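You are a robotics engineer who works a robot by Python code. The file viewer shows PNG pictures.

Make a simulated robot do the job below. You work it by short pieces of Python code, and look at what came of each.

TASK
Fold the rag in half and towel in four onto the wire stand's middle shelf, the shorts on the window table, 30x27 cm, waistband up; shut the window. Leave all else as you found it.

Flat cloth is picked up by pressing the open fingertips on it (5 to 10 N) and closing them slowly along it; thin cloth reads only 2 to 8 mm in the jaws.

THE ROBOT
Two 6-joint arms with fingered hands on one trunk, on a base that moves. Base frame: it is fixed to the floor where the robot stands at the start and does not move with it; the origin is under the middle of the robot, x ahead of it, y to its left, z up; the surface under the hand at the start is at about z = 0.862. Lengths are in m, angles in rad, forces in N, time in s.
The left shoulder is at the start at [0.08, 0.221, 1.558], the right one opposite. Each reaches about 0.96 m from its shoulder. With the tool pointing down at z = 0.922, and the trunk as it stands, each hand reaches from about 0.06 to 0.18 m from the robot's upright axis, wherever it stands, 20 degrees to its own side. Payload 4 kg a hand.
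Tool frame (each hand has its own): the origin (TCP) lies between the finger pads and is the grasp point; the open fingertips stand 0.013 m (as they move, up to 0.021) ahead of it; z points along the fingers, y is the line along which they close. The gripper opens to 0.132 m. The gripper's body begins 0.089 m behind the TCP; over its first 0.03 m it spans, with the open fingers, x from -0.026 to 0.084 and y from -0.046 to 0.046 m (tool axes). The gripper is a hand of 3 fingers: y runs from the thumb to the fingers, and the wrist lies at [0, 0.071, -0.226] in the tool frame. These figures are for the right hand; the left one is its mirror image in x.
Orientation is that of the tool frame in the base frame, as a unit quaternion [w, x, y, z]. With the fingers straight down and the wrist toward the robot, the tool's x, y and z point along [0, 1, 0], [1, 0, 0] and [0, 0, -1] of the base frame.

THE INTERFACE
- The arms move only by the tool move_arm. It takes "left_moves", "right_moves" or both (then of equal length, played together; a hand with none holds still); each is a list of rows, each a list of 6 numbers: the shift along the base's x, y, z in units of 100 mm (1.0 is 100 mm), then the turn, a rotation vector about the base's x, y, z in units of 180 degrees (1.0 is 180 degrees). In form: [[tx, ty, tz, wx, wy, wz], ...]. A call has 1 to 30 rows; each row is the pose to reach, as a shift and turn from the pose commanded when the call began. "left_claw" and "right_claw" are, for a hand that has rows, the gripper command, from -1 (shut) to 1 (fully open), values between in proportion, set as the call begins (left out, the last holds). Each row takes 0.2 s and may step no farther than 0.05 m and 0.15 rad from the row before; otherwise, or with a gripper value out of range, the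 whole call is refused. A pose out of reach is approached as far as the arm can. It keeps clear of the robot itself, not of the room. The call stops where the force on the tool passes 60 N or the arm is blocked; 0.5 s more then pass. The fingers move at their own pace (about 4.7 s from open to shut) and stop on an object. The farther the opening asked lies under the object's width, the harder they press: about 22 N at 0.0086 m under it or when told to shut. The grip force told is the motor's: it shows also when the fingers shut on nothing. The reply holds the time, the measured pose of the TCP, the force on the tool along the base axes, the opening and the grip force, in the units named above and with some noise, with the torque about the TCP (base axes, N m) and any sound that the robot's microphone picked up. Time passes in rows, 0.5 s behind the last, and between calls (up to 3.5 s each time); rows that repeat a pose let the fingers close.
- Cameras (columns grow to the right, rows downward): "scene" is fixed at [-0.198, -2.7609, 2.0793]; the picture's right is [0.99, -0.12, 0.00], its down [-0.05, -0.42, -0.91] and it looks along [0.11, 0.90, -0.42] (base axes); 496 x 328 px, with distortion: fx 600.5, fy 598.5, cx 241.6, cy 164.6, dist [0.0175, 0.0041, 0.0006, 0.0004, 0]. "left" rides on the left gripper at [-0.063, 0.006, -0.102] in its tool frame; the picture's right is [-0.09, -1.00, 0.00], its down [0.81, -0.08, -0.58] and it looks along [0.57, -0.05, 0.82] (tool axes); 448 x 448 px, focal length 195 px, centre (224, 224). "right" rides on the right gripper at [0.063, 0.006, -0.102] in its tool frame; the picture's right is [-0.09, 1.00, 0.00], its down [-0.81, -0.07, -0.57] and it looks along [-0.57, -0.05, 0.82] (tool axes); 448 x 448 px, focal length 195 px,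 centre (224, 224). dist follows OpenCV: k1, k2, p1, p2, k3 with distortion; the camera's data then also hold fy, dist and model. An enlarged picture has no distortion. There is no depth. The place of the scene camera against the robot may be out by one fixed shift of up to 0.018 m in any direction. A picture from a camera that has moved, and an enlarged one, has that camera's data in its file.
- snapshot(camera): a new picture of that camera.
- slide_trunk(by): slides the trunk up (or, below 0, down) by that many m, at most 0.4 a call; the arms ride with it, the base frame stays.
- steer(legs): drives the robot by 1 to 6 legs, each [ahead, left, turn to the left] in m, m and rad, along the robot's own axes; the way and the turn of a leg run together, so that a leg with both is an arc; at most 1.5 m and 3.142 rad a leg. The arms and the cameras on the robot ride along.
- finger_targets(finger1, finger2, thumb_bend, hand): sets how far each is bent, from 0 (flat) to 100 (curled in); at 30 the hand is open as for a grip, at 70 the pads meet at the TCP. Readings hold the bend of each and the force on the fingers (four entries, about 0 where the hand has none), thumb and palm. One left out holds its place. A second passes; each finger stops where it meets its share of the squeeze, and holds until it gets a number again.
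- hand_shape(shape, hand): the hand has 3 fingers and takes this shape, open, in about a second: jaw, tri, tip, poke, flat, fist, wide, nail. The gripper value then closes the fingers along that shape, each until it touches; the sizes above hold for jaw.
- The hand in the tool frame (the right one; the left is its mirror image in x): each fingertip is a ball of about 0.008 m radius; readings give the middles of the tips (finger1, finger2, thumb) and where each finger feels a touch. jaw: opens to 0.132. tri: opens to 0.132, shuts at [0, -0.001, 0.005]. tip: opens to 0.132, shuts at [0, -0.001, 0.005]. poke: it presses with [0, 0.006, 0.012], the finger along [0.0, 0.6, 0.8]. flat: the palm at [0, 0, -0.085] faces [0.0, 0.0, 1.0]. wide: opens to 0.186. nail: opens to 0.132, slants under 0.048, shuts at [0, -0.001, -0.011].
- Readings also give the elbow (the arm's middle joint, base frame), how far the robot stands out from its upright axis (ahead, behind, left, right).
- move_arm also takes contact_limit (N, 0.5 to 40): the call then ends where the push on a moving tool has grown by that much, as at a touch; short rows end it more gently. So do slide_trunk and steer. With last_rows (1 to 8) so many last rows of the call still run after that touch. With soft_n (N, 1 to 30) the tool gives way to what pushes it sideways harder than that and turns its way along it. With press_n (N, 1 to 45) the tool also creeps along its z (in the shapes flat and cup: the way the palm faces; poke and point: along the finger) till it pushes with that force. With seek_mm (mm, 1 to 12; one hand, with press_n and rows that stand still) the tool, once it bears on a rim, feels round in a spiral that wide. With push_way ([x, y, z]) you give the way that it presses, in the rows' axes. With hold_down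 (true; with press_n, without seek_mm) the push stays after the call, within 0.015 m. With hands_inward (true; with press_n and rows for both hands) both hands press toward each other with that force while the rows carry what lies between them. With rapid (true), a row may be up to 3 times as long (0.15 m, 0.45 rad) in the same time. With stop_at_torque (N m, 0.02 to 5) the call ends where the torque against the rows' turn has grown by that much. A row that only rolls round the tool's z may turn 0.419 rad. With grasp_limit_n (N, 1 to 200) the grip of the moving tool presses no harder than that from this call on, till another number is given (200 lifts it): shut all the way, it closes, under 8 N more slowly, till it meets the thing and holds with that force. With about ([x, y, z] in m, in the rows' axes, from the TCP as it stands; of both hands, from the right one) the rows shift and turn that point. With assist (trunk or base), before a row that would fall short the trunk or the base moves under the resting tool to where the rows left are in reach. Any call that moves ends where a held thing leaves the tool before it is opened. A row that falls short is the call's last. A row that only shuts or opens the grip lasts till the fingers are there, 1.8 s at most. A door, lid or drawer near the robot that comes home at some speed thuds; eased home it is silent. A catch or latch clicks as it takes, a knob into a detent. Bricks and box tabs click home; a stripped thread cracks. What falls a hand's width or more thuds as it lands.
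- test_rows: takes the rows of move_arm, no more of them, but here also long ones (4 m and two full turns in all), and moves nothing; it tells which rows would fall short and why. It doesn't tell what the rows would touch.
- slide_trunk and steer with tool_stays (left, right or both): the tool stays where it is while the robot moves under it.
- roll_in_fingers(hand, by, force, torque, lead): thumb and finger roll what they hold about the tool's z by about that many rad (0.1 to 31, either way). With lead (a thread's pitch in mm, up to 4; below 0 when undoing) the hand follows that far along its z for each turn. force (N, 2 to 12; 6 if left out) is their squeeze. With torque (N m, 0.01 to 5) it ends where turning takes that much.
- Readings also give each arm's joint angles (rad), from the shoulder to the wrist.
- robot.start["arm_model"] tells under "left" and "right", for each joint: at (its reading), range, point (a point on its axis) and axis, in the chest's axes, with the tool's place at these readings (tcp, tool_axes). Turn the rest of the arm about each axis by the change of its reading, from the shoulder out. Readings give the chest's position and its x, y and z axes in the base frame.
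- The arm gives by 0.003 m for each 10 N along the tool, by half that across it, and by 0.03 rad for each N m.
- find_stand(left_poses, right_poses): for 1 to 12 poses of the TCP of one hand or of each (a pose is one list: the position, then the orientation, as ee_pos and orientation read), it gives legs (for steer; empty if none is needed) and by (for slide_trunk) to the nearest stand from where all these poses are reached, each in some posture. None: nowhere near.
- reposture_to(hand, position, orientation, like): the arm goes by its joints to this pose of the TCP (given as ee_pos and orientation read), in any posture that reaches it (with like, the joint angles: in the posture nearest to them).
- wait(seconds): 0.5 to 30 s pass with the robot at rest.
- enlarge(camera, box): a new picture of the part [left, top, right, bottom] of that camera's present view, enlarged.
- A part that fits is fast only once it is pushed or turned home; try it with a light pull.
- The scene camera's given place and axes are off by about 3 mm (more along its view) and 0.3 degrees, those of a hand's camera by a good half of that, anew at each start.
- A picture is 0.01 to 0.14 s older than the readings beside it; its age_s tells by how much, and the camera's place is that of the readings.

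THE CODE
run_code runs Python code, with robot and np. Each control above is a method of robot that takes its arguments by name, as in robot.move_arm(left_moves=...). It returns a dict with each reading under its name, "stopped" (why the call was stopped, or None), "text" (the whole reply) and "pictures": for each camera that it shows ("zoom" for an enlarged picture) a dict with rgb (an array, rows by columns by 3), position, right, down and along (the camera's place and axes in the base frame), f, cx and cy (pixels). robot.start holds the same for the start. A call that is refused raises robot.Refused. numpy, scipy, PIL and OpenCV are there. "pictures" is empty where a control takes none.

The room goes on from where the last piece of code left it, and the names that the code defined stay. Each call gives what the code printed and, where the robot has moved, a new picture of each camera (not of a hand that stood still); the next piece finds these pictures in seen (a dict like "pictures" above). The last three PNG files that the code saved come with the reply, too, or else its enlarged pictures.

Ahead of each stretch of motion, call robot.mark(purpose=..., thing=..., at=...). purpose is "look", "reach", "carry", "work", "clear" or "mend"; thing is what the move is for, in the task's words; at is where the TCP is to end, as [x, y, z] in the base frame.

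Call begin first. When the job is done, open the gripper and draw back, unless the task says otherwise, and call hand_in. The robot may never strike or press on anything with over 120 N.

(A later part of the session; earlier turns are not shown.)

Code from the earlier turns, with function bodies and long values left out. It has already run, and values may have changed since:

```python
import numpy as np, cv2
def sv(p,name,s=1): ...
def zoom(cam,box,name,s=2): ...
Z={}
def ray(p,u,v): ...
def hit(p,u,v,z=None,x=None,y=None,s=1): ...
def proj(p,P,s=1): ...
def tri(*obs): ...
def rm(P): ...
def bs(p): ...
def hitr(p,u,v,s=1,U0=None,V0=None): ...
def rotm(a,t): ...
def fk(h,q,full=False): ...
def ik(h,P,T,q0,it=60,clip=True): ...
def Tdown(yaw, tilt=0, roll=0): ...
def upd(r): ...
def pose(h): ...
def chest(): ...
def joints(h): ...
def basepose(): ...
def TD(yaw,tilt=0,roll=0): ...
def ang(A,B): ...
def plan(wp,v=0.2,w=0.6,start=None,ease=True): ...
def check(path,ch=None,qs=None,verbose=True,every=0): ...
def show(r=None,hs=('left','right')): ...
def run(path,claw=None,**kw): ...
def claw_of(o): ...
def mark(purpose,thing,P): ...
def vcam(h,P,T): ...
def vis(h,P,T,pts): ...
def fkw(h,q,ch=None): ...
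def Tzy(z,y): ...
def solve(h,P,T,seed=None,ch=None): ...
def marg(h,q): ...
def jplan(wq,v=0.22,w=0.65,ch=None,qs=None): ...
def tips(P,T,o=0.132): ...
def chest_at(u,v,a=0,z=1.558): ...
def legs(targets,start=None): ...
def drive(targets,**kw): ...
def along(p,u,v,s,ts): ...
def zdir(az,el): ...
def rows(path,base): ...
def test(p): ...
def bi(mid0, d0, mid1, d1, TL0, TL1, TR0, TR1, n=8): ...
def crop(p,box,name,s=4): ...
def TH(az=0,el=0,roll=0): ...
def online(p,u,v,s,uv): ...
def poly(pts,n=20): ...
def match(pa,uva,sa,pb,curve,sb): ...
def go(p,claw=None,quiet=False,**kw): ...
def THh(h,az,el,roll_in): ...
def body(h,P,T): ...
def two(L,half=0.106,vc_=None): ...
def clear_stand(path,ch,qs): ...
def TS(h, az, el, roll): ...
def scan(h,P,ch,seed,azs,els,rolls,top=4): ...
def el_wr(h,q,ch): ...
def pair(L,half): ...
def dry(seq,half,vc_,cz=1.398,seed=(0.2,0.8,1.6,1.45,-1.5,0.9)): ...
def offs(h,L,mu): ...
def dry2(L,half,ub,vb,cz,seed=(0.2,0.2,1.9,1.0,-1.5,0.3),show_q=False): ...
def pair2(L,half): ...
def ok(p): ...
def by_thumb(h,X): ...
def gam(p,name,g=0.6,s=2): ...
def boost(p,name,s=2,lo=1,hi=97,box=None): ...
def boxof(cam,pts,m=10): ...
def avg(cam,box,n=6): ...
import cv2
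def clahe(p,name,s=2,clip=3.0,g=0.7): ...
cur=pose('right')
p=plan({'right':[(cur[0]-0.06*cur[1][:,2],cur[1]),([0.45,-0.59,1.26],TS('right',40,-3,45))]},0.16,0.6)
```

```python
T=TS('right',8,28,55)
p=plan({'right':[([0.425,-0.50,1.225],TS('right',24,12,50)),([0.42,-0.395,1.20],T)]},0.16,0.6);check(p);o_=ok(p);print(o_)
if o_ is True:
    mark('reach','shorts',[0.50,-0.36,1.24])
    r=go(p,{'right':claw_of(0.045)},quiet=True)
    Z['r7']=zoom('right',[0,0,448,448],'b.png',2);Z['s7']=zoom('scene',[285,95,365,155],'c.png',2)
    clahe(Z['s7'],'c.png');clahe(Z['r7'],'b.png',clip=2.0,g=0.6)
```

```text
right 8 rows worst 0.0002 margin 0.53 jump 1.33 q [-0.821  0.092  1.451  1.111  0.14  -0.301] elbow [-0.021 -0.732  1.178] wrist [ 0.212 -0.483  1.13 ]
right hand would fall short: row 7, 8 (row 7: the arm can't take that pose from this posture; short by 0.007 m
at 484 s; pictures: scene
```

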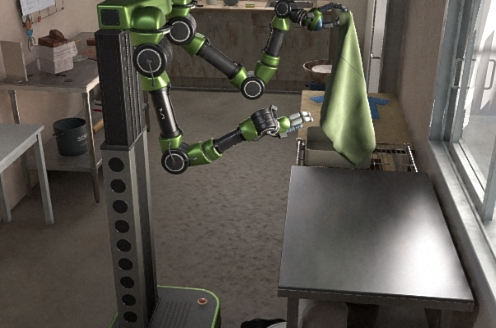

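```python
T=TS('right',22,6,52)
p=plan({'right':[([0.42,-0.375,1.245],T)]},0.16,0.6);check(p);o_=ok(p);print(o_)
if o_ is True:
    mark('reach','shorts',[0.50,-0.36,1.24])
    r=go(p,{'right':claw_of(0.045)},quiet=True)
    Z['r7']=zoom('right',[0,0,448,448],'b.png',2);Z['s7']=zoom('scene',[285,95,365,155],'c.png',2)
    clahe(Z['s7'],'c.png');clahe(Z['r7'],'b.png',clip=2.0,g=0.6)
```

```text
right 8 rows worst 0.0000 margin 0.50 jump 0.14 q [-0.741  0.089  1.849  0.304 -0.715  0.673] elbow [-0.017 -0.737  1.177] wrist [ 0.229 -0.512  1.265]
True
t 490.9 stopped None base [-0.151 -0.567 -0.003] chest z 1.5474
right [ 0.42  -0.375  1.245] z [0.921 0.377 0.103] y [ 0.238 -0.751  0.616] F [4.054 0.683 1.9  ] open 0.0451 grip 0.0 ff [0.0, 0.0, 0.0, 0.0, 0.0, 0.1] q [-0.745  0.08   1.864  0.298 -0.724  0.672]
at 492 s; pictures: scene, right, c.png, b.png
```

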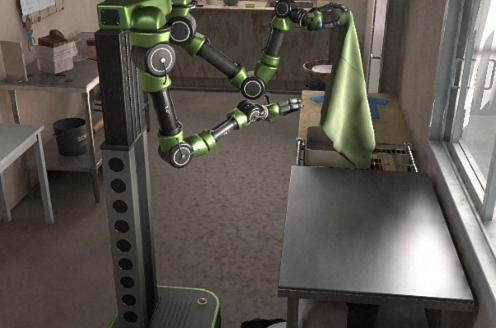

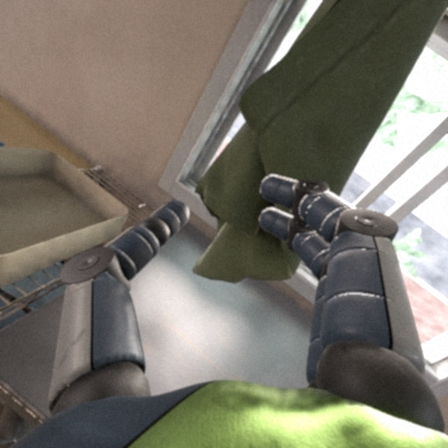

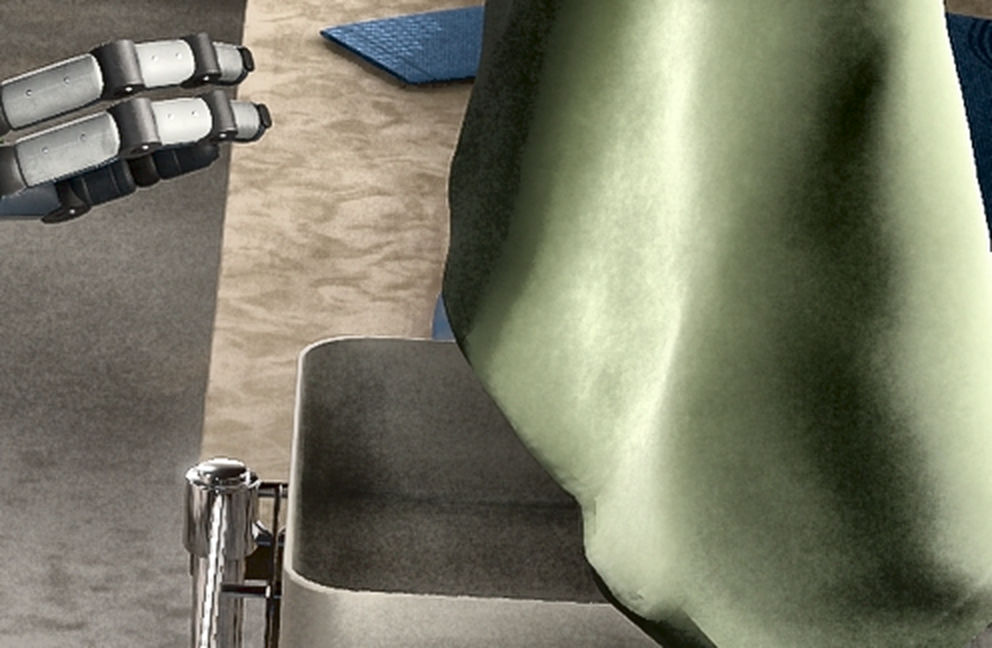

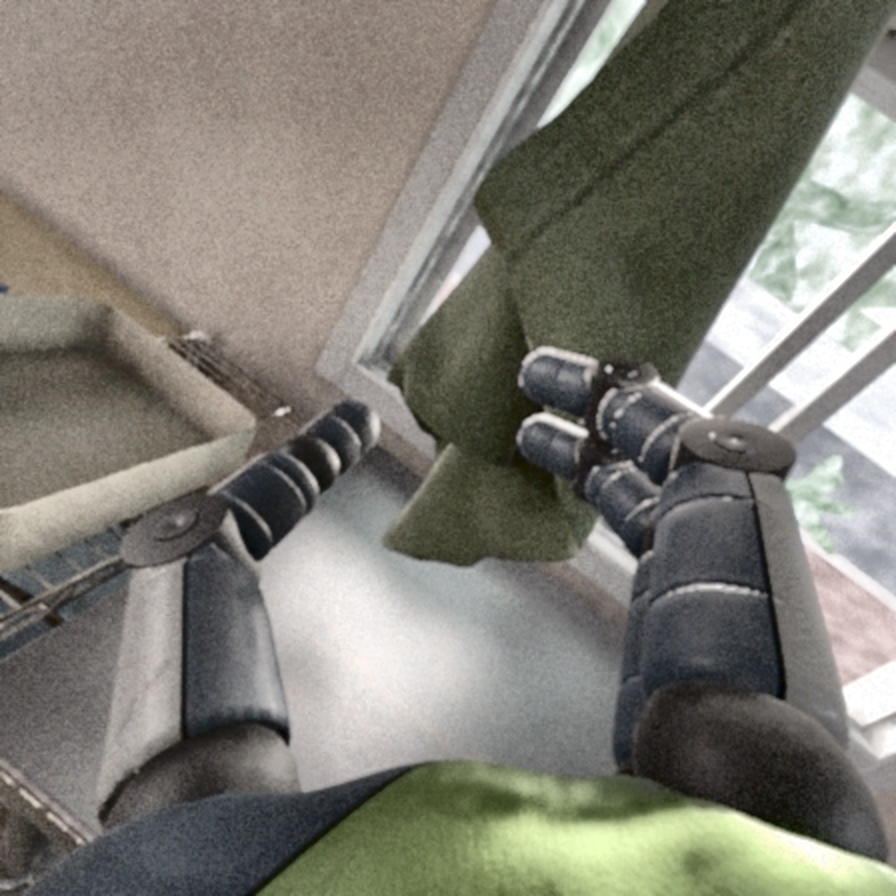

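```python
Z['r8']=avg('right',[220,20,360,160],3);clahe(Z['r8'],'b.png',clip=2.0,g=0.55)
Z['s8']=zoom('scene',[305,95,365,155],'c.png',2)
A0=pose('left')[0]
sil=[(370,0),(360,90),(335,170),(330,240),(323,290),(335,340),(400,430),(462,500)]
for nm,uv in [('B',(476,200)),('waist edge',(520,143)),('waist edge2',(600,70)),('seam end',(507,258)),('side',(530,340))]:
    a=along(Z['r7'],*uv,2,np.arange(0.14,0.30,0.03));print(nm,[(tuple(np.round(x,3).tolist()),round(float(np.linalg.norm(x-A0)),3)) for x in a]);print('   scene px',np.round(proj(Z['s8'],bs(a),2)).tolist(),'r6 px',np.round(proj(Z['r6'],bs(a),2)).tolist())
```

```text
B [((0.439, -0.341, 1.3), 0.358), ((0.468, -0.331, 1.303), 0.346), ((0.496, -0.322, 1.306), 0.336), ((0.524, -0.313, 1.309), 0.329), ((0.553, -0.304, 1.312), 0.324), ((0.581, -0.294, 1.315), 0.321)]
   scene px [[171.0, -32.0], [246.0, -44.0], [321.0, -56.0], [395.0, -68.0], [470.0, -80.0], [544.0, -92.0]] r6 px [[-260.0, -420.0], [-61.0, -262.0], [89.0, -143.0], [206.0, -51.0], [299.0, 22.0], [376.0, 83.0]]
waist edge [((0.437, -0.344, 1.318), 0.343), ((0.465, -0.335, 1.325), 0.327), ((0.493, -0.327, 1.331), 0.312), ((0.521, -0.318, 1.338), 0.3), ((0.549, -0.31, 1.344), 0.291), ((0.577, -0.301, 1.351), 0.284)]
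   scene px [[167.0, -74.0], [242.0, -95.0], [317.0, -115.0], [392.0, -136.0], [466.0, -157.0], [541.0, -177.0]] r6 px [[-235.0, -612.0], [-18.0, -450.0], [146.0, -327.0], [274.0, -232.0], [377.0, -155.0], [462.0, -92.0]]
waist edge2 [((0.433, -0.353, 1.339), 0.326), ((0.46, -0.347, 1.35), 0.305), ((0.487, -0.34, 1.361), 0.285), ((0.515, -0.334, 1.372), 0.267), ((0.542, -0.327, 1.383), 0.252), ((0.569, -0.321, 1.394), 0.239)]
   scene px [[158.0, -119.0], [232.0, -150.0], [306.0, -180.0], [379.0, -211.0], [453.0, -242.0], [527.0, -273.0]] r6 px [[-201.0, -892.0], [48.0, -722.0], [237.0, -592.0], [386.0, -490.0], [507.0, -408.0], [606.0, -340.0]]
seam end [((0.444, -0.357, 1.293), 0.363), ((0.473, -0.351, 1.294), 0.352), ((0.503, -0.346, 1.295), 0.343), ((0.532, -0.34, 1.297), 0.337), ((0.562, -0.334, 1.298), 0.333), ((0.591, -0.329, 1.299), 0.332)]
   scene px [[181.0, 1.0], [259.0, -4.0], [337.0, -9.0], [415.0, -14.0], [492.0, -19.0], [570.0, -24.0]] r6 px [[-185.0, -254.0], [12.0, -93.0], [160.0, 27.0], [274.0, 120.0], [366.0, 194.0], [441.0, 255.0]]
side [((0.446, -0.379, 1.277), 0.378), ((0.476, -0.377, 1.275), 0.37), ((0.506, -0.376, 1.272), 0.365), ((0.536, -0.375, 1.27), 0.362), ((0.566, -0.374, 1.268), 0.362), ((0.596, -0.373, 1.266), 0.364)]
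   scene px [[184.0, 59.0], [263.0, 67.0], [342.0, 74.0], [421.0, 82.0], [500.0, 89.0], [580.0, 97.0]] r6 px [[-138.0, -25.0], [55.0, 139.0], [199.0, 261.0], [310.0, 356.0], [400.0, 432.0], [472.0, 494.0]]
at 492 s; pictures: b.png, c.png
```

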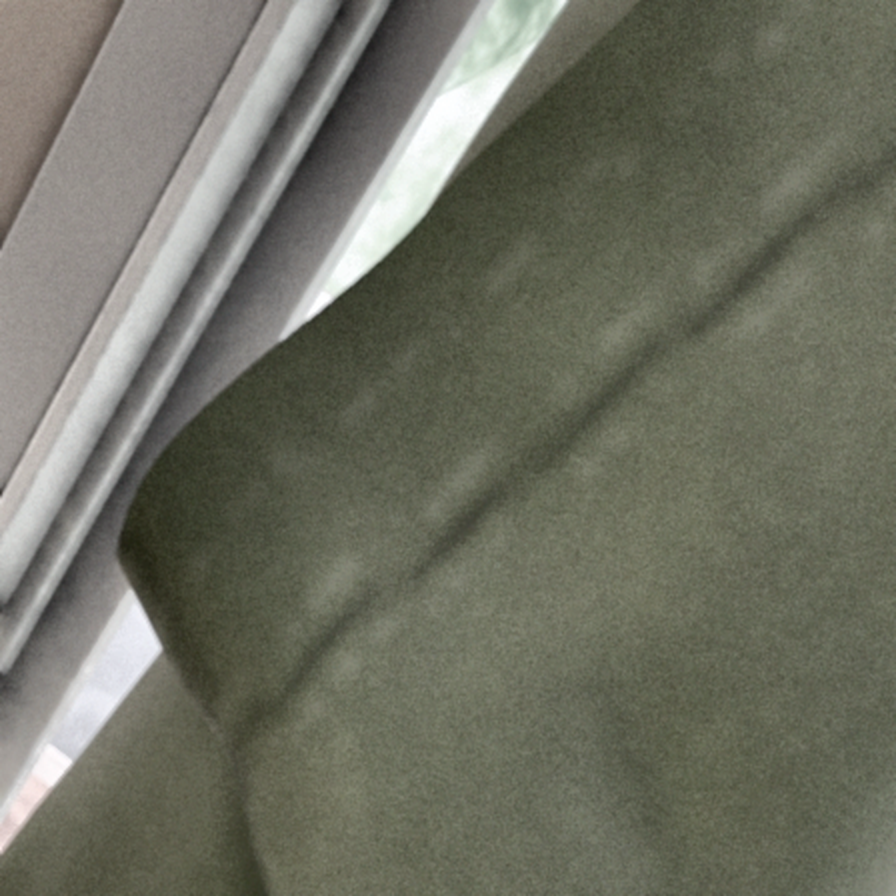

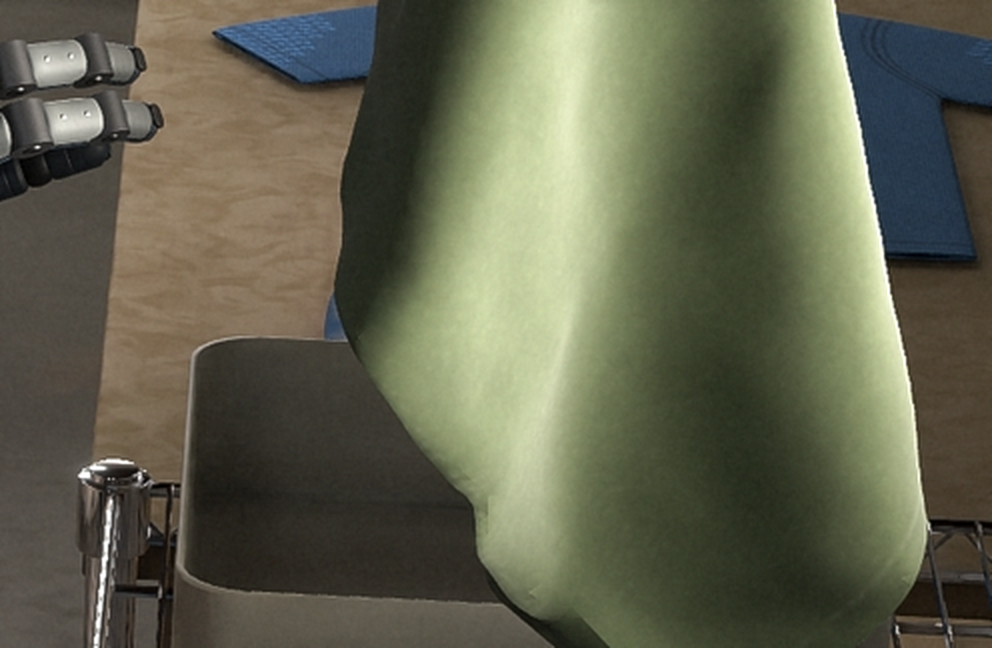

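```python
wp={'left':[([0.60,-0.49,1.61],TS('left',-18,15,88))],'right':[([0.44,-0.575,1.245],TS('right',14,14,82))]}
p=plan(wp,0.07,0.4);check(p);o_=ok(p);print(o_)
if o_ is True:
    mark('reach','shorts',[0.55,-0.54,1.29])
    r=go(p,quiet=True)
    r=upd(robot.wait(seconds=4))
    Z['r7']=zoom('right',[0,0,448,448],'b.png',2);Z['s7']=zoom('scene',[295,60,385,160],'c.png',2)
    clahe(Z['s7'],'c.png');clahe(Z['r7'],'b.png',clip=2.0,g=0.6)
```

```text
left 16 rows worst 0.0002 margin 0.36 jump 0.09 q [-0.324  0.666  1.955  0.091 -0.875  1.327] elbow [ 0.178 -0.426  1.276] wrist [ 0.37  -0.49   1.554]
right 16 rows worst 0.0001 margin 0.64 jump 0.09 q [-0.274 -0.15   1.915  1.485 -0.665 -0.075] elbow [-0.088 -0.789  1.171] wrist [ 0.242 -0.696  1.2  ]
True
t 496.4 stopped None base [-0.151 -0.567 -0.003] chest z 1.5474
left [ 0.6   -0.491  1.611] z [0.918 0.297 0.264] y [-0.318  0.947  0.039] F [ 0.617  2.107 -2.3  ] open 0.0 grip 22.1 ff [0.1, 0.0, 0.1, 0.0, 0.0, 0.0] q [-0.326  0.661  1.974  0.091 -0.885  1.321]
right [ 0.44  -0.575  1.246] z [0.943 0.231 0.239] y [ 0.203 -0.97   0.135] F [4.397 1.385 2.4  ] open 0.0451 grip 0.1 ff [0.1, 0.0, 0.1, 0.0, 0.0, 0.0] q [-0.284 -0.159  1.93   1.468 -0.651 -0.059]
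at 502 s; pictures: scene, right, left, c.png, b.png
```

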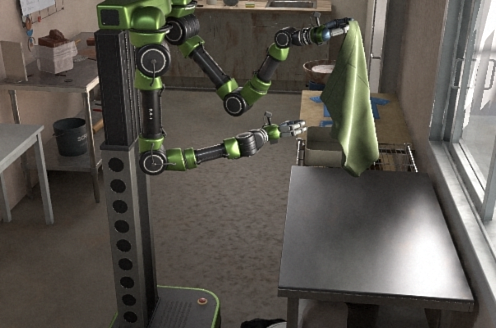

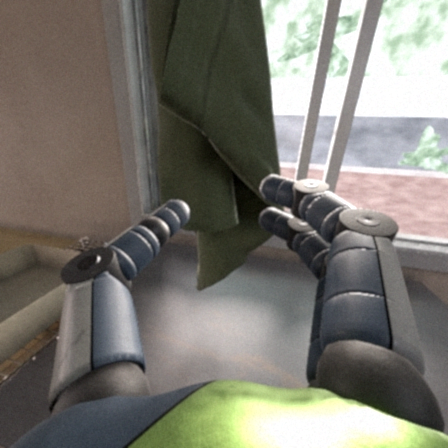

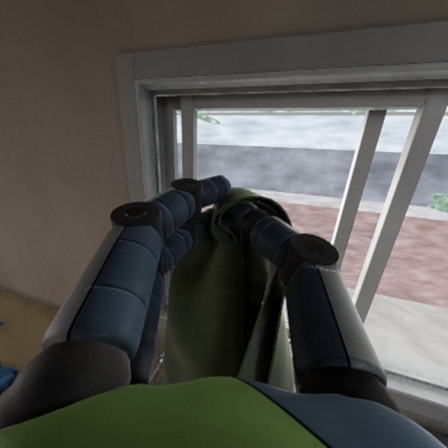

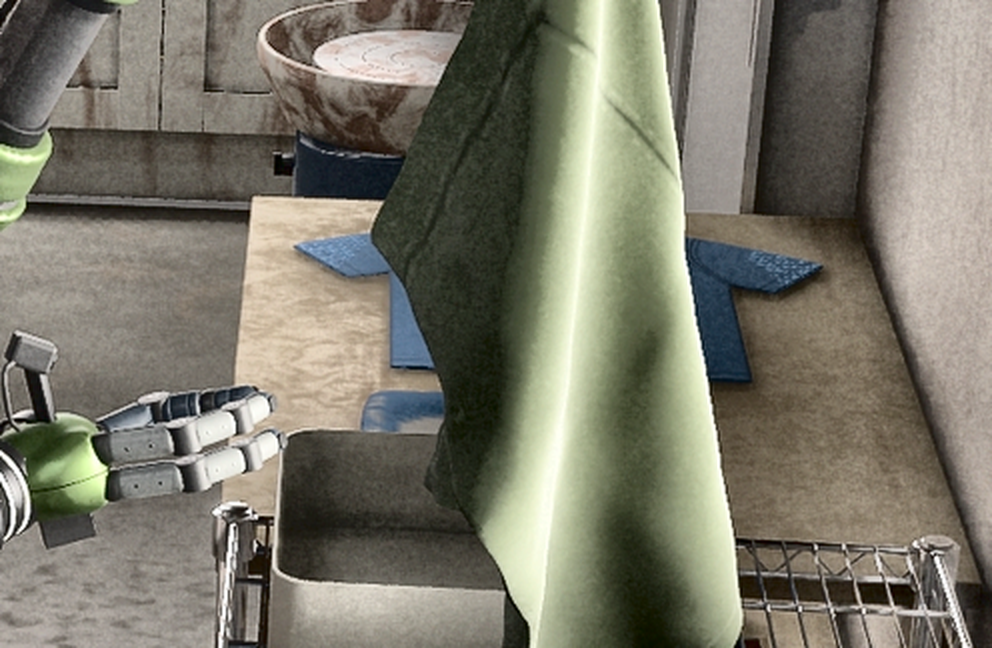

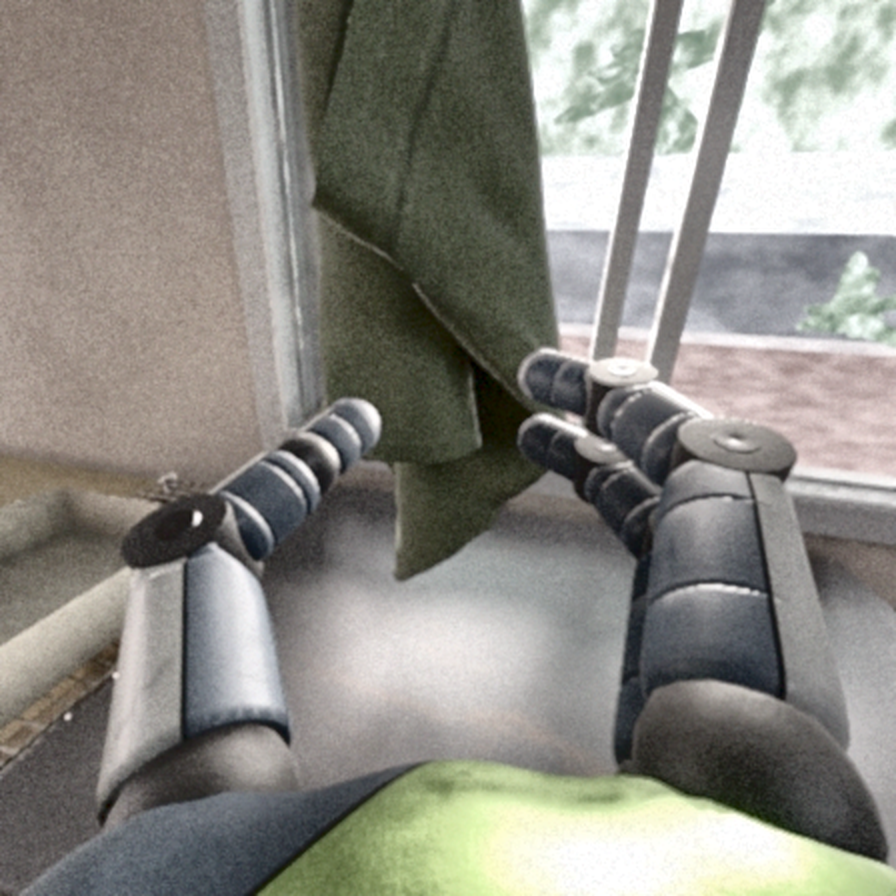

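```python
Z['r8']=zoom('right',[130,30,250,160],'b.png',2);Z['s8']=zoom('scene',[312,72,352,112],'c.png',2)
clahe(Z['s8'],'c.png');clahe(Z['r8'],'b.png',clip=2.0,g=0.6)
P,res=tri((Z['r7'],313,204,2),(Z['s7'],371,233,2));B=rm(P);print('B',B,res,np.linalg.norm(B-pose('left')[0]))
P,res=tri((Z['r7'],393,260,2),(Z['s7'],406,285,2));print('seam end',rm(P),res)
print('waist',[match(Z['r7'],a,2,Z['s7'],[(371,233),(400,165),(440,80),(475,0)],2) for a in [(318,160),(335,85),(352,10)]])
print('side',[match(Z['r7'],a,2,Z['s7'],[(371,233),(406,285),(425,370),(445,430),(460,500)],2) for a in [(355,236),(440,315),(480,365)]])
```

```text
B [ 0.506 -0.491  1.326] [0.0098, 0.0098] 0.29962946572526233
seam end [ 0.526 -0.522  1.306] [0.0088, 0.0088]
waist [(array([ 0.504, -0.499,  1.336]), 0.0034), (array([ 0.508, -0.508,  1.358]), 0.0003), (array([ 0.516, -0.513,  1.384]), 0.0001)]
side [(array([ 0.525, -0.506,  1.307]), 0.0003), (array([ 0.537, -0.547,  1.273]), 0.0004), (array([ 0.549, -0.568,  1.247]), 0.0003)]
at 507 s; pictures: c.png, b.png
```

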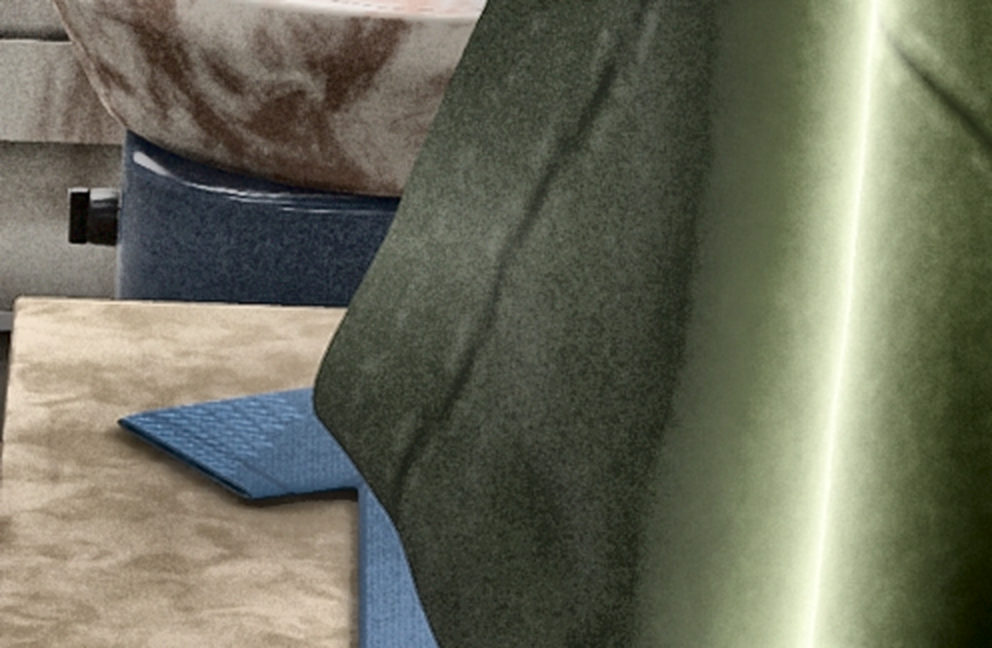

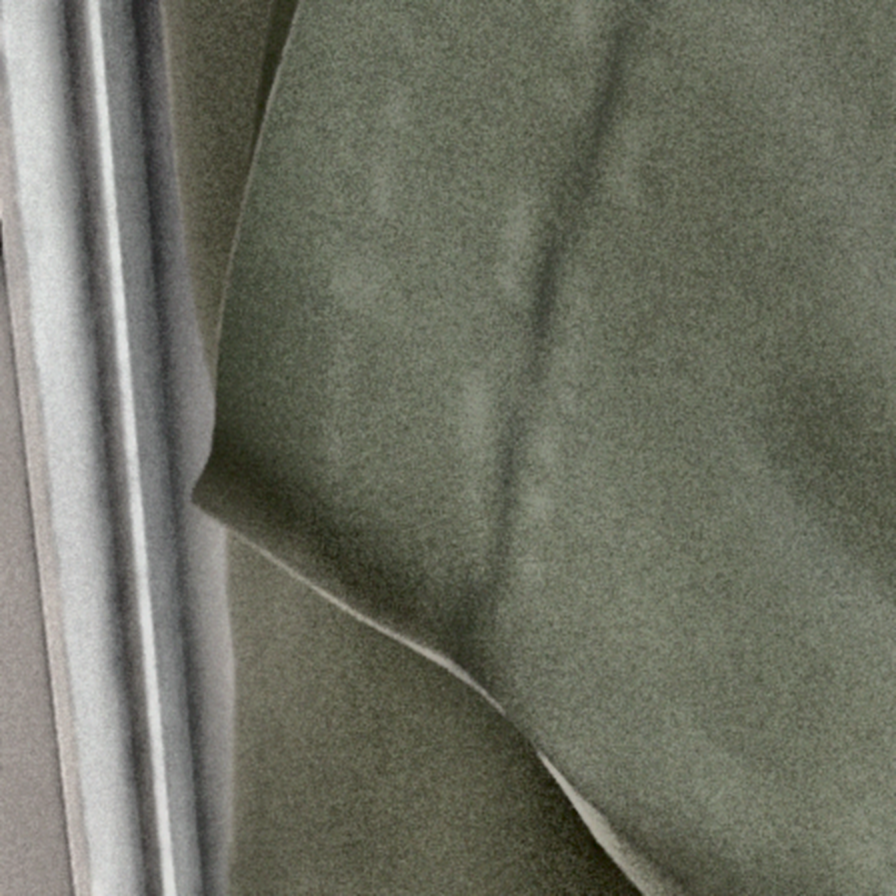

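```python
P,res=tri((Z['r8'],193,497,2),(Z['s8'],314,405,2));print('B',rm(P),res)
P,res=tri((Z['r8'],470,672,2),(Z['s8'],392,515,2));print('seam end',rm(P),res)
def track(cam,box,ref,uv,n=6,half=40):
    g=lambda p: cv2.GaussianBlur(cv2.cvtColor(p['rgb'].astype(np.uint8),cv2.COLOR_RGB2GRAY),(0,0),1.5)
    x,y=int(uv[0]/2),int(uv[1]/2);tp=g(ref)[y-half:y+half,x-half:x+half];out=[]
    for i in range(n):
        p=robot.enlarge(camera=cam,box=box)['pictures']['zoom'];m=cv2.matchTemplate(g(p),tp,cv2.TM_CCOEFF_NORMED);_,sc,_,l=cv2.minMaxLoc(m)
        out.append((2*(l[0]+half),2*(l[1]+half),round(sc,2)))
    return out
print(track('right',[130,30,250,160],Z['r8'],(470,672),8))
print(track('scene',[312,72,352,112],Z['s8'],(400,480),6,30))
```

```text
B [ 0.506 -0.489  1.324] [0.0073, 0.0073]
seam end [ 0.524 -0.519  1.307] [0.0077, 0.0077]
[(496, 678, 0.96), (480, 676, 0.96), (422, 666, 0.89), (400, 660, 0.86), (462, 672, 0.96), (520, 680, 0.93), (480, 674, 0.97), (408, 664, 0.84)]
[(404, 478, 0.94), (398, 482, 0.97), (376, 482, 0.88), (394, 482, 0.94), (404, 478, 0.93), (402, 478, 0.97)]
at 516 s; pictures: 564_zoom.png, 565_zoom.png, 566_zoom.png
```

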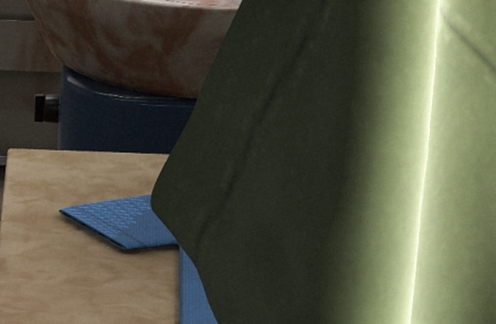

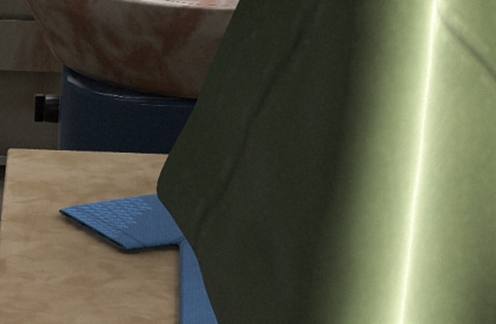

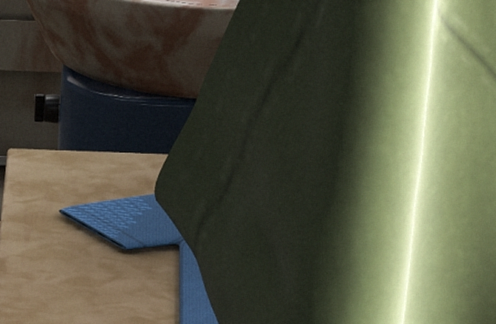

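```python
print(proj(Z['s7'],bs(tips(*pose('right'),0.045)),2))
o1,d1=ray(Z['r8'],(470+.5)/2-.5,(672+.5)/2-.5);o2,d2=ray(Z['s8'],(392+.5)/2-.5,(515+.5)/2-.5)
print(rm(o1),rm(d1),rm(o2),rm(d2))
print(along(Z['r8'],470,672,2,[0.16,0.18,0.2,0.22,0.24]))
print([hitr(Z['s8'],392,515,2,V0=v_) for v_ in (-0.54,-0.52,-0.50,-0.48)])
Z['s9']=zoom('scene',[280,105,320,145],'c.png',2)
im=cv2.resize(Z['s9']['rgb'],None,fx=2,fy=2)
for uv in proj(Z['s9'],bs(tips(*pose('right'),0.045)),2): cv2.circle(im,tuple(int(x) for x in uv),28,(255,0,0),1)
sv(im,'c.png')
```

```text
[[269.972 411.163]
 [278.992 449.732]
 [253.806 406.946]]
[ 0.328 -0.599  1.282] [0.928 0.363 0.08 ] [ 0.464 -2.729  2.079] [ 0.025  0.945 -0.327]
[[ 0.476 -0.541  1.295]
 [ 0.495 -0.534  1.297]
 [ 0.514 -0.527  1.298]
 [ 0.532 -0.519  1.3  ]
 [ 0.551 -0.512  1.302]]
[array([ 0.522, -0.54 ,  1.322]), array([ 0.523, -0.52 ,  1.315]), array([ 0.523, -0.5  ,  1.308]), array([ 0.524, -0.48 ,  1.301])]
at 520 s; pictures: c.png
```

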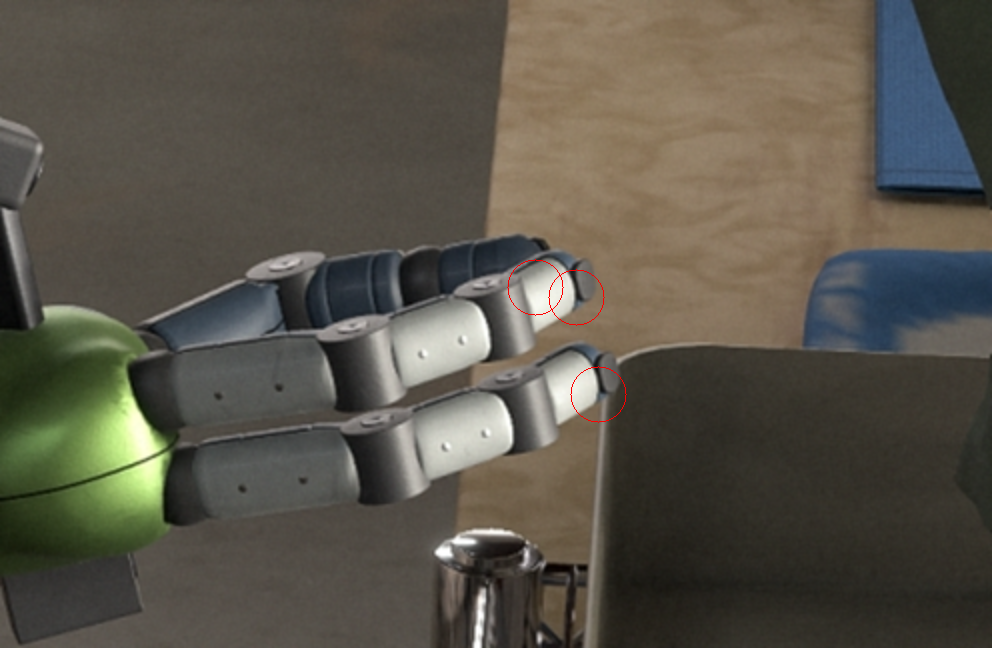

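```python
B0=hitr(Z['r8'],181,495,2,U0=0.509);E0=hitr(Z['r8'],458,670,2,U0=0.526);W0=hitr(Z['r8'],245,130,2,U0=0.513);print(B0,E0,W0)
PL0,TL0=pose('left');Rz=rotm([0,0,1],np.radians(35));PL1=np.array([0.62,-0.46,1.61])
B1,E1,W1=[PL1+Rz@(x-PL0) for x in (B0,E0,W0)]
s_=(E1-B1)/np.linalg.norm(E1-B1);w_=(W1-B1)/np.linalg.norm(W1-B1);n_=np.cross(s_,w_);n_/=np.linalg.norm(n_);print(B1,s_,w_,n_)
GB=B1+0.017*s_+0.017*w_;TB=Tzy(zdir(-16,0),n_);pre=GB-0.085*TB[:,2]
wp={'left':[((PL0+PL1)/2,rotm([0,0,1],np.radians(17.5))@TL0),(PL1,Rz@TL0)],'right':[([0.45,-0.54,1.29],TS('right',2,-2,88)),(pre,TB)]}
p=plan(wp,0.06,0.24);c=check(p,every=4);print(ok(p),solve('right',GB,TB,c['right']['q']))
```

```text
[ 0.509 -0.489  1.318] [ 0.526 -0.52   1.3  ] [ 0.513 -0.499  1.356]
[ 0.544 -0.51   1.317] [ 0.8   -0.394 -0.453] [ 0.223 -0.145  0.964] [-0.454 -0.89  -0.028]
   left 0 err 0.000 [ 0.6   -0.491  1.611] q [-0.329  0.668  1.95   0.064 -0.87   1.335] elb [ 0.178 -0.429  1.277] wr [ 0.371 -0.495  1.554]
   left 4 err 0.000 [ 0.605 -0.483  1.611] q [-0.377  0.696  1.885 -0.203 -0.841  1.476] elb [ 0.181 -0.443  1.284] wr [ 0.379 -0.522  1.554]
   left 8 err 0.000 [ 0.611 -0.474  1.61 ] q [-0.416  0.737  1.792 -0.483 -0.83   1.642] elb [ 0.186 -0.457  1.296] wr [ 0.394 -0.55   1.554]
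   left 12 err 0.000 [ 0.617 -0.465  1.61 ] q [-0.446  0.795  1.663 -0.775 -0.845  1.833] elb [ 0.195 -0.471  1.312] wr [ 0.416 -0.578  1.553]
left 16 rows worst 0.0002 margin 0.62 jump 0.07 q [-0.457  0.834  1.576 -0.932 -0.869  1.943] elbow [ 0.202 -0.478  1.324] wrist [ 0.432 -0.592  1.553]
   right 0 err 0.000 [ 0.44  -0.573  1.248] q [-0.295 -0.149  1.933  1.428 -0.633 -0.004] elb [-0.088 -0.79   1.171] wr [ 0.24  -0.692  1.207]
   right 4 err 0.000 [ 0.444 -0.557  1.271] q [-0.415 -0.118  2.05   0.906 -0.521  0.631] elb [-0.076 -0.788  1.171] wr [ 0.229 -0.654  1.257]
   right 8 err 0.000 [ 0.452 -0.536  1.294] q [-0.54  -0.028  2.099  0.311 -0.566  1.296] elb [-0.047 -0.771  1.172] wr [ 0.226 -0.608  1.303]
   right 12 err 0.000 [ 0.467 -0.512  1.314] q [-0.677  0.096  1.998 -0.298 -0.546  1.839] elb [-0.013 -0.739  1.178] wr [ 0.233 -0.542  1.316]
right 16 rows worst 0.0000 margin 0.46 jump 0.19 q [-0.736  0.188  1.902 -0.597 -0.585  2.103] elbow [ 0.009 -0.713  1.186] wrist [ 0.244 -0.502  1.323]
left hand would fall short: row 11, 12 (row 11: the arm would meet the other arm; short by 0.003 m and 0.052 r (array([-0.583,  0.313,  1.727, -0.36 , -0.477,  1.913]), np.float64(6.203352772277118e-07))
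at 524 s; pictures: scene
```

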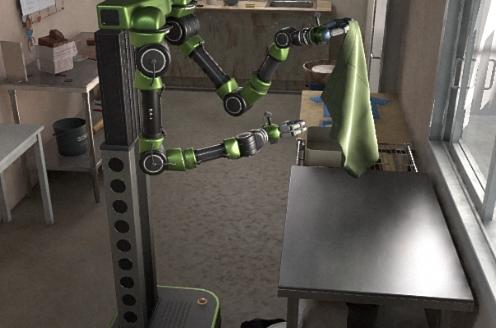

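```python
def setup(yaw,PL1,az,el):
    Rz=rotm([0,0,1],np.radians(yaw));B1,E1,W1=[PL1+Rz@(x-PL0) for x in (B0,E0,W0)]
    s_=(E1-B1)/np.linalg.norm(E1-B1);w_=(W1-B1)/np.linalg.norm(W1-B1);w_-=s_*(w_@s_);w_/=np.linalg.norm(w_);n_=np.cross(s_,w_)
    GB=B1+0.017*s_+0.017*w_;TB=Tzy(zdir(az,el),n_);return Rz,GB,TB,s_,w_,n_
for yaw,PL1 in [(15,np.array([0.62,-0.49,1.63])),(25,np.array([0.63,-0.48,1.63]))]:
    for az,el in [(-15,55),(-20,40),(0,55),(-10,30),(-10,10)]:
        Rz,GB,TB,s_,w_,n_=setup(yaw,PL1,az,el);pre=GB-0.08*TB[:,2];z=TB[:,2]
        qL=solve('left',PL1,Rz@TL0)[0]
        for seed in ([-0.5,0,1.5,0.8,0.8,0.3],[-0.5,0,1.5,-1.5,-0.8,2.6],[-0.5,0,1.5,2.5,-0.8,-1.5]):
            q,e=solve('right',pre,TB,np.array(seed,float));q2,e2=solve('right',GB,TB,q)
            if max(e,e2)<1e-3:
                p=jplan({'left':[qL],'right':[q]},0.12,0.5)
                print(yaw,az,el,'n %.2f s %.2f w %.2f'%(z@n_,z@s_,z@w_),q,round(min(marg('right',q).min(),marg('right',q2).min()),2),ok(p))
```

```text
15 -15 55 n -0.33 s 0.07 w 0.94 [-0.549  0.291  1.132  0.149  0.637  0.453] 1.1 True
15 -20 40 n -0.37 s 0.32 w 0.87 [-0.657  0.204  1.404  0.702  0.425  0.139] 1.15 True
15 0 55 n -0.44 s -0.02 w 0.90 [-0.467  0.211  1.268 -0.18   0.497  0.687] 1.23 True
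15 -10 30 n -0.54 s 0.40 w 0.75 [-0.624  0.082  1.699 -1.514 -0.125  2.477] 0.52 True
15 -10 10 n -0.60 s 0.63 w 0.50 [-0.665  0.081  1.958 -0.351 -0.419  1.699] 0.61 right hand would fall short: row 8 (row 8: the arm would meet the other arm; short by 0.014 m and 0.052 rad; a
25 -15 55 n -0.24 s 0.11 w 0.97 [-0.509  0.354  1.022 -0.038  0.738  0.738] 0.99 True
25 -20 40 n -0.24 s 0.36 w 0.90 [-0.618  0.247  1.327  0.421  0.458  0.509] 1.23 True
25 0 55 n -0.37 s 0.04 w 0.93 [-0.426  0.274  1.165 -0.367  0.628  0.987] 1.13 True
25 0 55 n -0.37 s 0.04 w 0.93 [-0.426  0.274  1.164  2.775 -0.629 -2.156] 0.09 True
25 -10 30 n -0.41 s 0.47 w 0.79 [-0.586  0.119  1.635  0.572  0.094  0.481] 0.93 True
25 -10 10 n -0.45 s 0.71 w 0.54 [-0.632  0.112  1.912 -0.289 -0.371  1.676] 0.65 left hand would fall short: row 8 (row 8: the arm would meet the other arm; short by 0.004 m and 0.035 rad; an
at 532 s; pictures: scene
```

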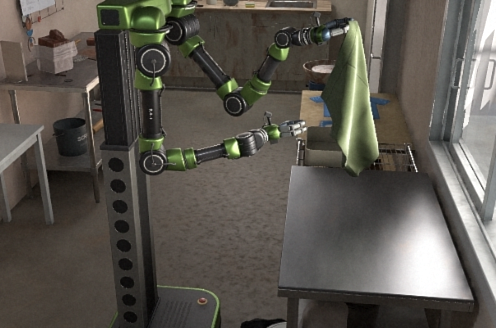

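```python
PL1=np.array([0.63,-0.48,1.63]);Rz,GB,TB,s_,w_,n_=setup(25,PL1,-22,40);pre=GB-0.08*TB[:,2]
qL=solve('left',PL1,Rz@TL0)[0];q,e=solve('right',pre,TB,np.array([-0.6,0.25,1.3,0.4,0.46,0.5]))
p=jplan({'left':[qL],'right':[q]},0.06,0.3);print(GB,len(p['right']),np.array([P for P,T in p['right'][::2]]))
mark('reach','shorts',GB)
r=go(p,{'right':claw_of(0.055)})
r=upd(robot.wait(seconds=2))
Z['r9']=zoom('right',[110,60,340,290],'b.png',2);Z['s9']=zoom('scene',[305,70,365,130],'c.png',2)
clahe(Z['s9'],'c.png');clahe(Z['r9'],'b.png',clip=2.0,g=0.6)
```

```text
[ 0.565 -0.53   1.344] 20 [[ 0.445 -0.575  1.242]
 [ 0.462 -0.576  1.23 ]
 [ 0.482 -0.578  1.218]
 [ 0.503 -0.578  1.212]
 [ 0.518 -0.575  1.214]
 [ 0.527 -0.568  1.225]
 [ 0.529 -0.555  1.242]
 [ 0.525 -0.54   1.259]
 [ 0.518 -0.525  1.276]
 [ 0.51  -0.511  1.289]]
left 20 rows worst 0.0002 margin 0.62 jump 0.05 q [-0.441  0.841  1.64  -0.666 -0.831  1.762] elbow [ 0.206 -0.474  1.326] wrist [ 0.422 -0.577  1.573]
right 20 rows worst 0.0002 margin 0.66 jump 0.22 q [-0.63   0.266  1.298  0.465  0.495  0.471] elbow [ 0.039 -0.706  1.196] wrist [ 0.315 -0.505  1.156]
t 537.6 stopped None base [-0.151 -0.567 -0.002] chest z 1.5474
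left [ 0.63 -0.48  1.63] z [0.707 0.659 0.257] y [-0.688  0.724  0.035] F [ 1.035  3.342 -2.3  ] open 0.0 grip 22.1 ff [0.0, 0.0, 0.0, 0.0, 0.0, 0.0] q [-0.447  0.838  1.663 -0.667 -0.848  1.759]
right [ 0.508 -0.507  1.292] z [ 0.707 -0.284  0.647] y [-0.456 -0.883  0.111] F [4.964 3.274 2.6  ] open 0.0544 grip 0.1 ff [0.1, 0.0, 0.0, 0.0, 0.1, 0.0] q [-0.635  0.255  1.314  0.459  0.497  0.471]
at 540 s; pictures: scene, right, left, c.png, b.png
```

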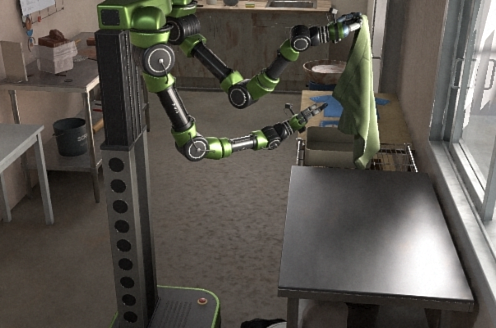

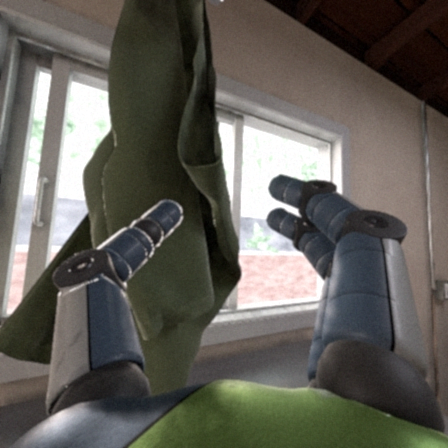

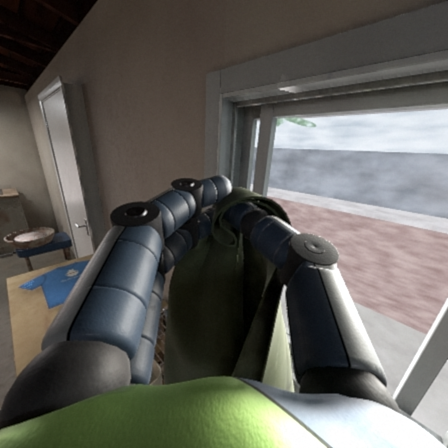

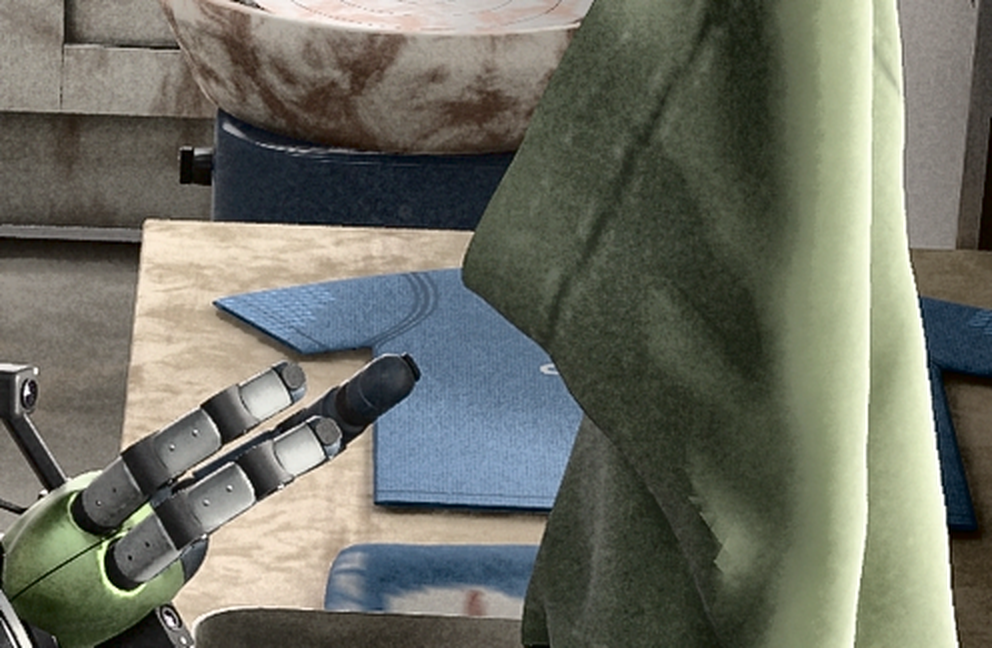

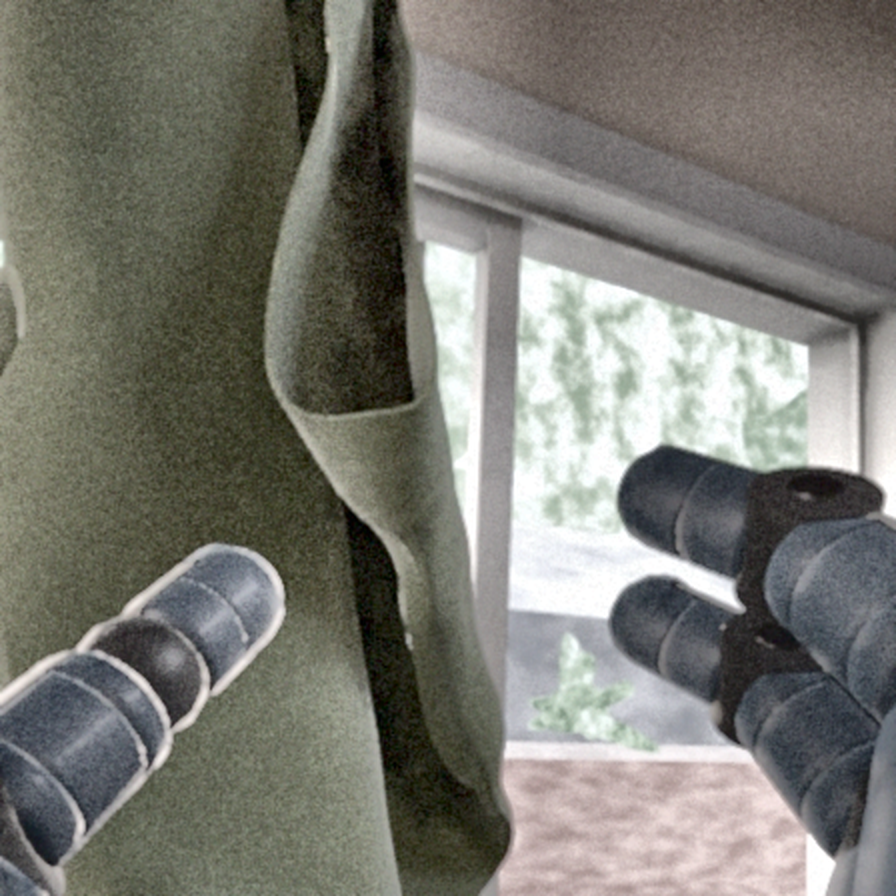

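```python
t1=track('right',[110,60,340,290],Z['r9'],(350,400),6,45);t2=track('scene',[305,70,365,130],Z['s9'],(540,300),4,30);print(t1,t2)
d1=np.mean([t[:2] for t in t1],0)-[350,400];d2=np.mean([t[:2] for t in t2],0)-[540,300];print(d1,d2)
sp=np.array([463,283])+d2
P,res=tri((Z['r9'],*(np.array([418,402])+d1),2),(Z['s9'],*sp,2));print(rm(P),res)
uB=hitr(Z['s9'],*sp,2,V0=rm(P)[1])[0]+0.003
Bo=hitr(Z['r9'],*(np.array([418,402])+d1),2,U0=uB);print('outer corner',Bo)
cam=rm(Z['r9']['position']);dist=np.linalg.norm(Bo-cam)
Bi=along(Z['r9'],*(np.array([292,407])+d1),2,[dist+0.002])[0];Bm=(Bo+Bi)/2;print('inner',Bi,'mid',Bm,'predicted',GB-0.017*s_-0.017*w_)
sv(Z['r9'],'b.png',1)
```

```text
[(350, 400, 1.0), (350, 400, 1.0), (350, 400, 1.0), (350, 400, 1.0), (350, 400, 1.0), (350, 400, 1.0)] [(540, 300, 1.0), (540, 300, 1.0), (540, 300, 1.0), (540, 300, 1.0)]
[0. 0.] [0. 0.]
[ 0.546 -0.515  1.342] [0.003, 0.003]
outer corner [ 0.548 -0.516  1.339]
inner [ 0.558 -0.491  1.337] mid [ 0.553 -0.504  1.338] predicted [ 0.547 -0.516  1.337]
at 540 s; pictures: b.png
```

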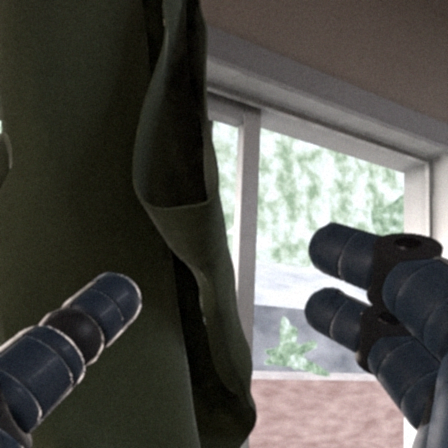

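```python
GB=Bm+0.019*s_+0.014*w_;print(GB)
mark('reach','shorts',GB)
p=plan({'right':[(GB-0.05*TB[:,2],TB),(GB,TB)]},0.08,0.5)
r=go(p,quiet=True)
Z['r10']=zoom('right',[130,100,320,290],'a.png',2);clahe(Z['r10'],'a.png',clip=2.0,g=0.6)
r=run({'right':[(GB,TB)]*10},{'right':-1});show()
Z['r11']=zoom('right',[130,100,320,290],'b.png',2);clahe(Z['r11'],'b.png',clip=2.0,g=0.6)
Z['s9']=zoom('scene',[305,70,365,130],'c.png',2);clahe(Z['s9'],'c.png')
```

```text
[ 0.572 -0.518  1.342]
t 542.0 stopped None base [-0.151 -0.567 -0.002] chest z 1.5474
right [ 0.572 -0.518  1.343] z [ 0.713 -0.284  0.641] y [-0.457 -0.882  0.117] F [4.504 3.47  2.9  ] open 0.0544 grip 0.1 ff [0.0, 0.0, 0.0, 0.0, 0.0, 0.0] q [-0.546  0.38   1.285  0.386  0.365  0.56 ]
t 545.3 stopped None base [-0.151 -0.567 -0.002] chest z 1.5474
left [ 0.63 -0.48  1.63] z [0.707 0.659 0.257] y [-0.688  0.724  0.035] F [ 1.009  3.027 -2.3  ] open 0.0 grip 22.2 ff [0.0, 0.1, 0.0, 0.0, 0.0, 0.0] q [-0.449  0.836  1.665 -0.667 -0.848  1.759]
right [ 0.572 -0.518  1.342] z [ 0.714 -0.284  0.64 ] y [-0.456 -0.882  0.117] F [4.578 3.591 2.8  ] open 0.0 grip 21.7 ff [0.0, 0.0, 0.1, 0.1, 0.0, 0.1] q [-0.545  0.379  1.286  0.384  0.365  0.562]
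at 546 s; pictures: scene, right, a.png, b.png, c.png
```

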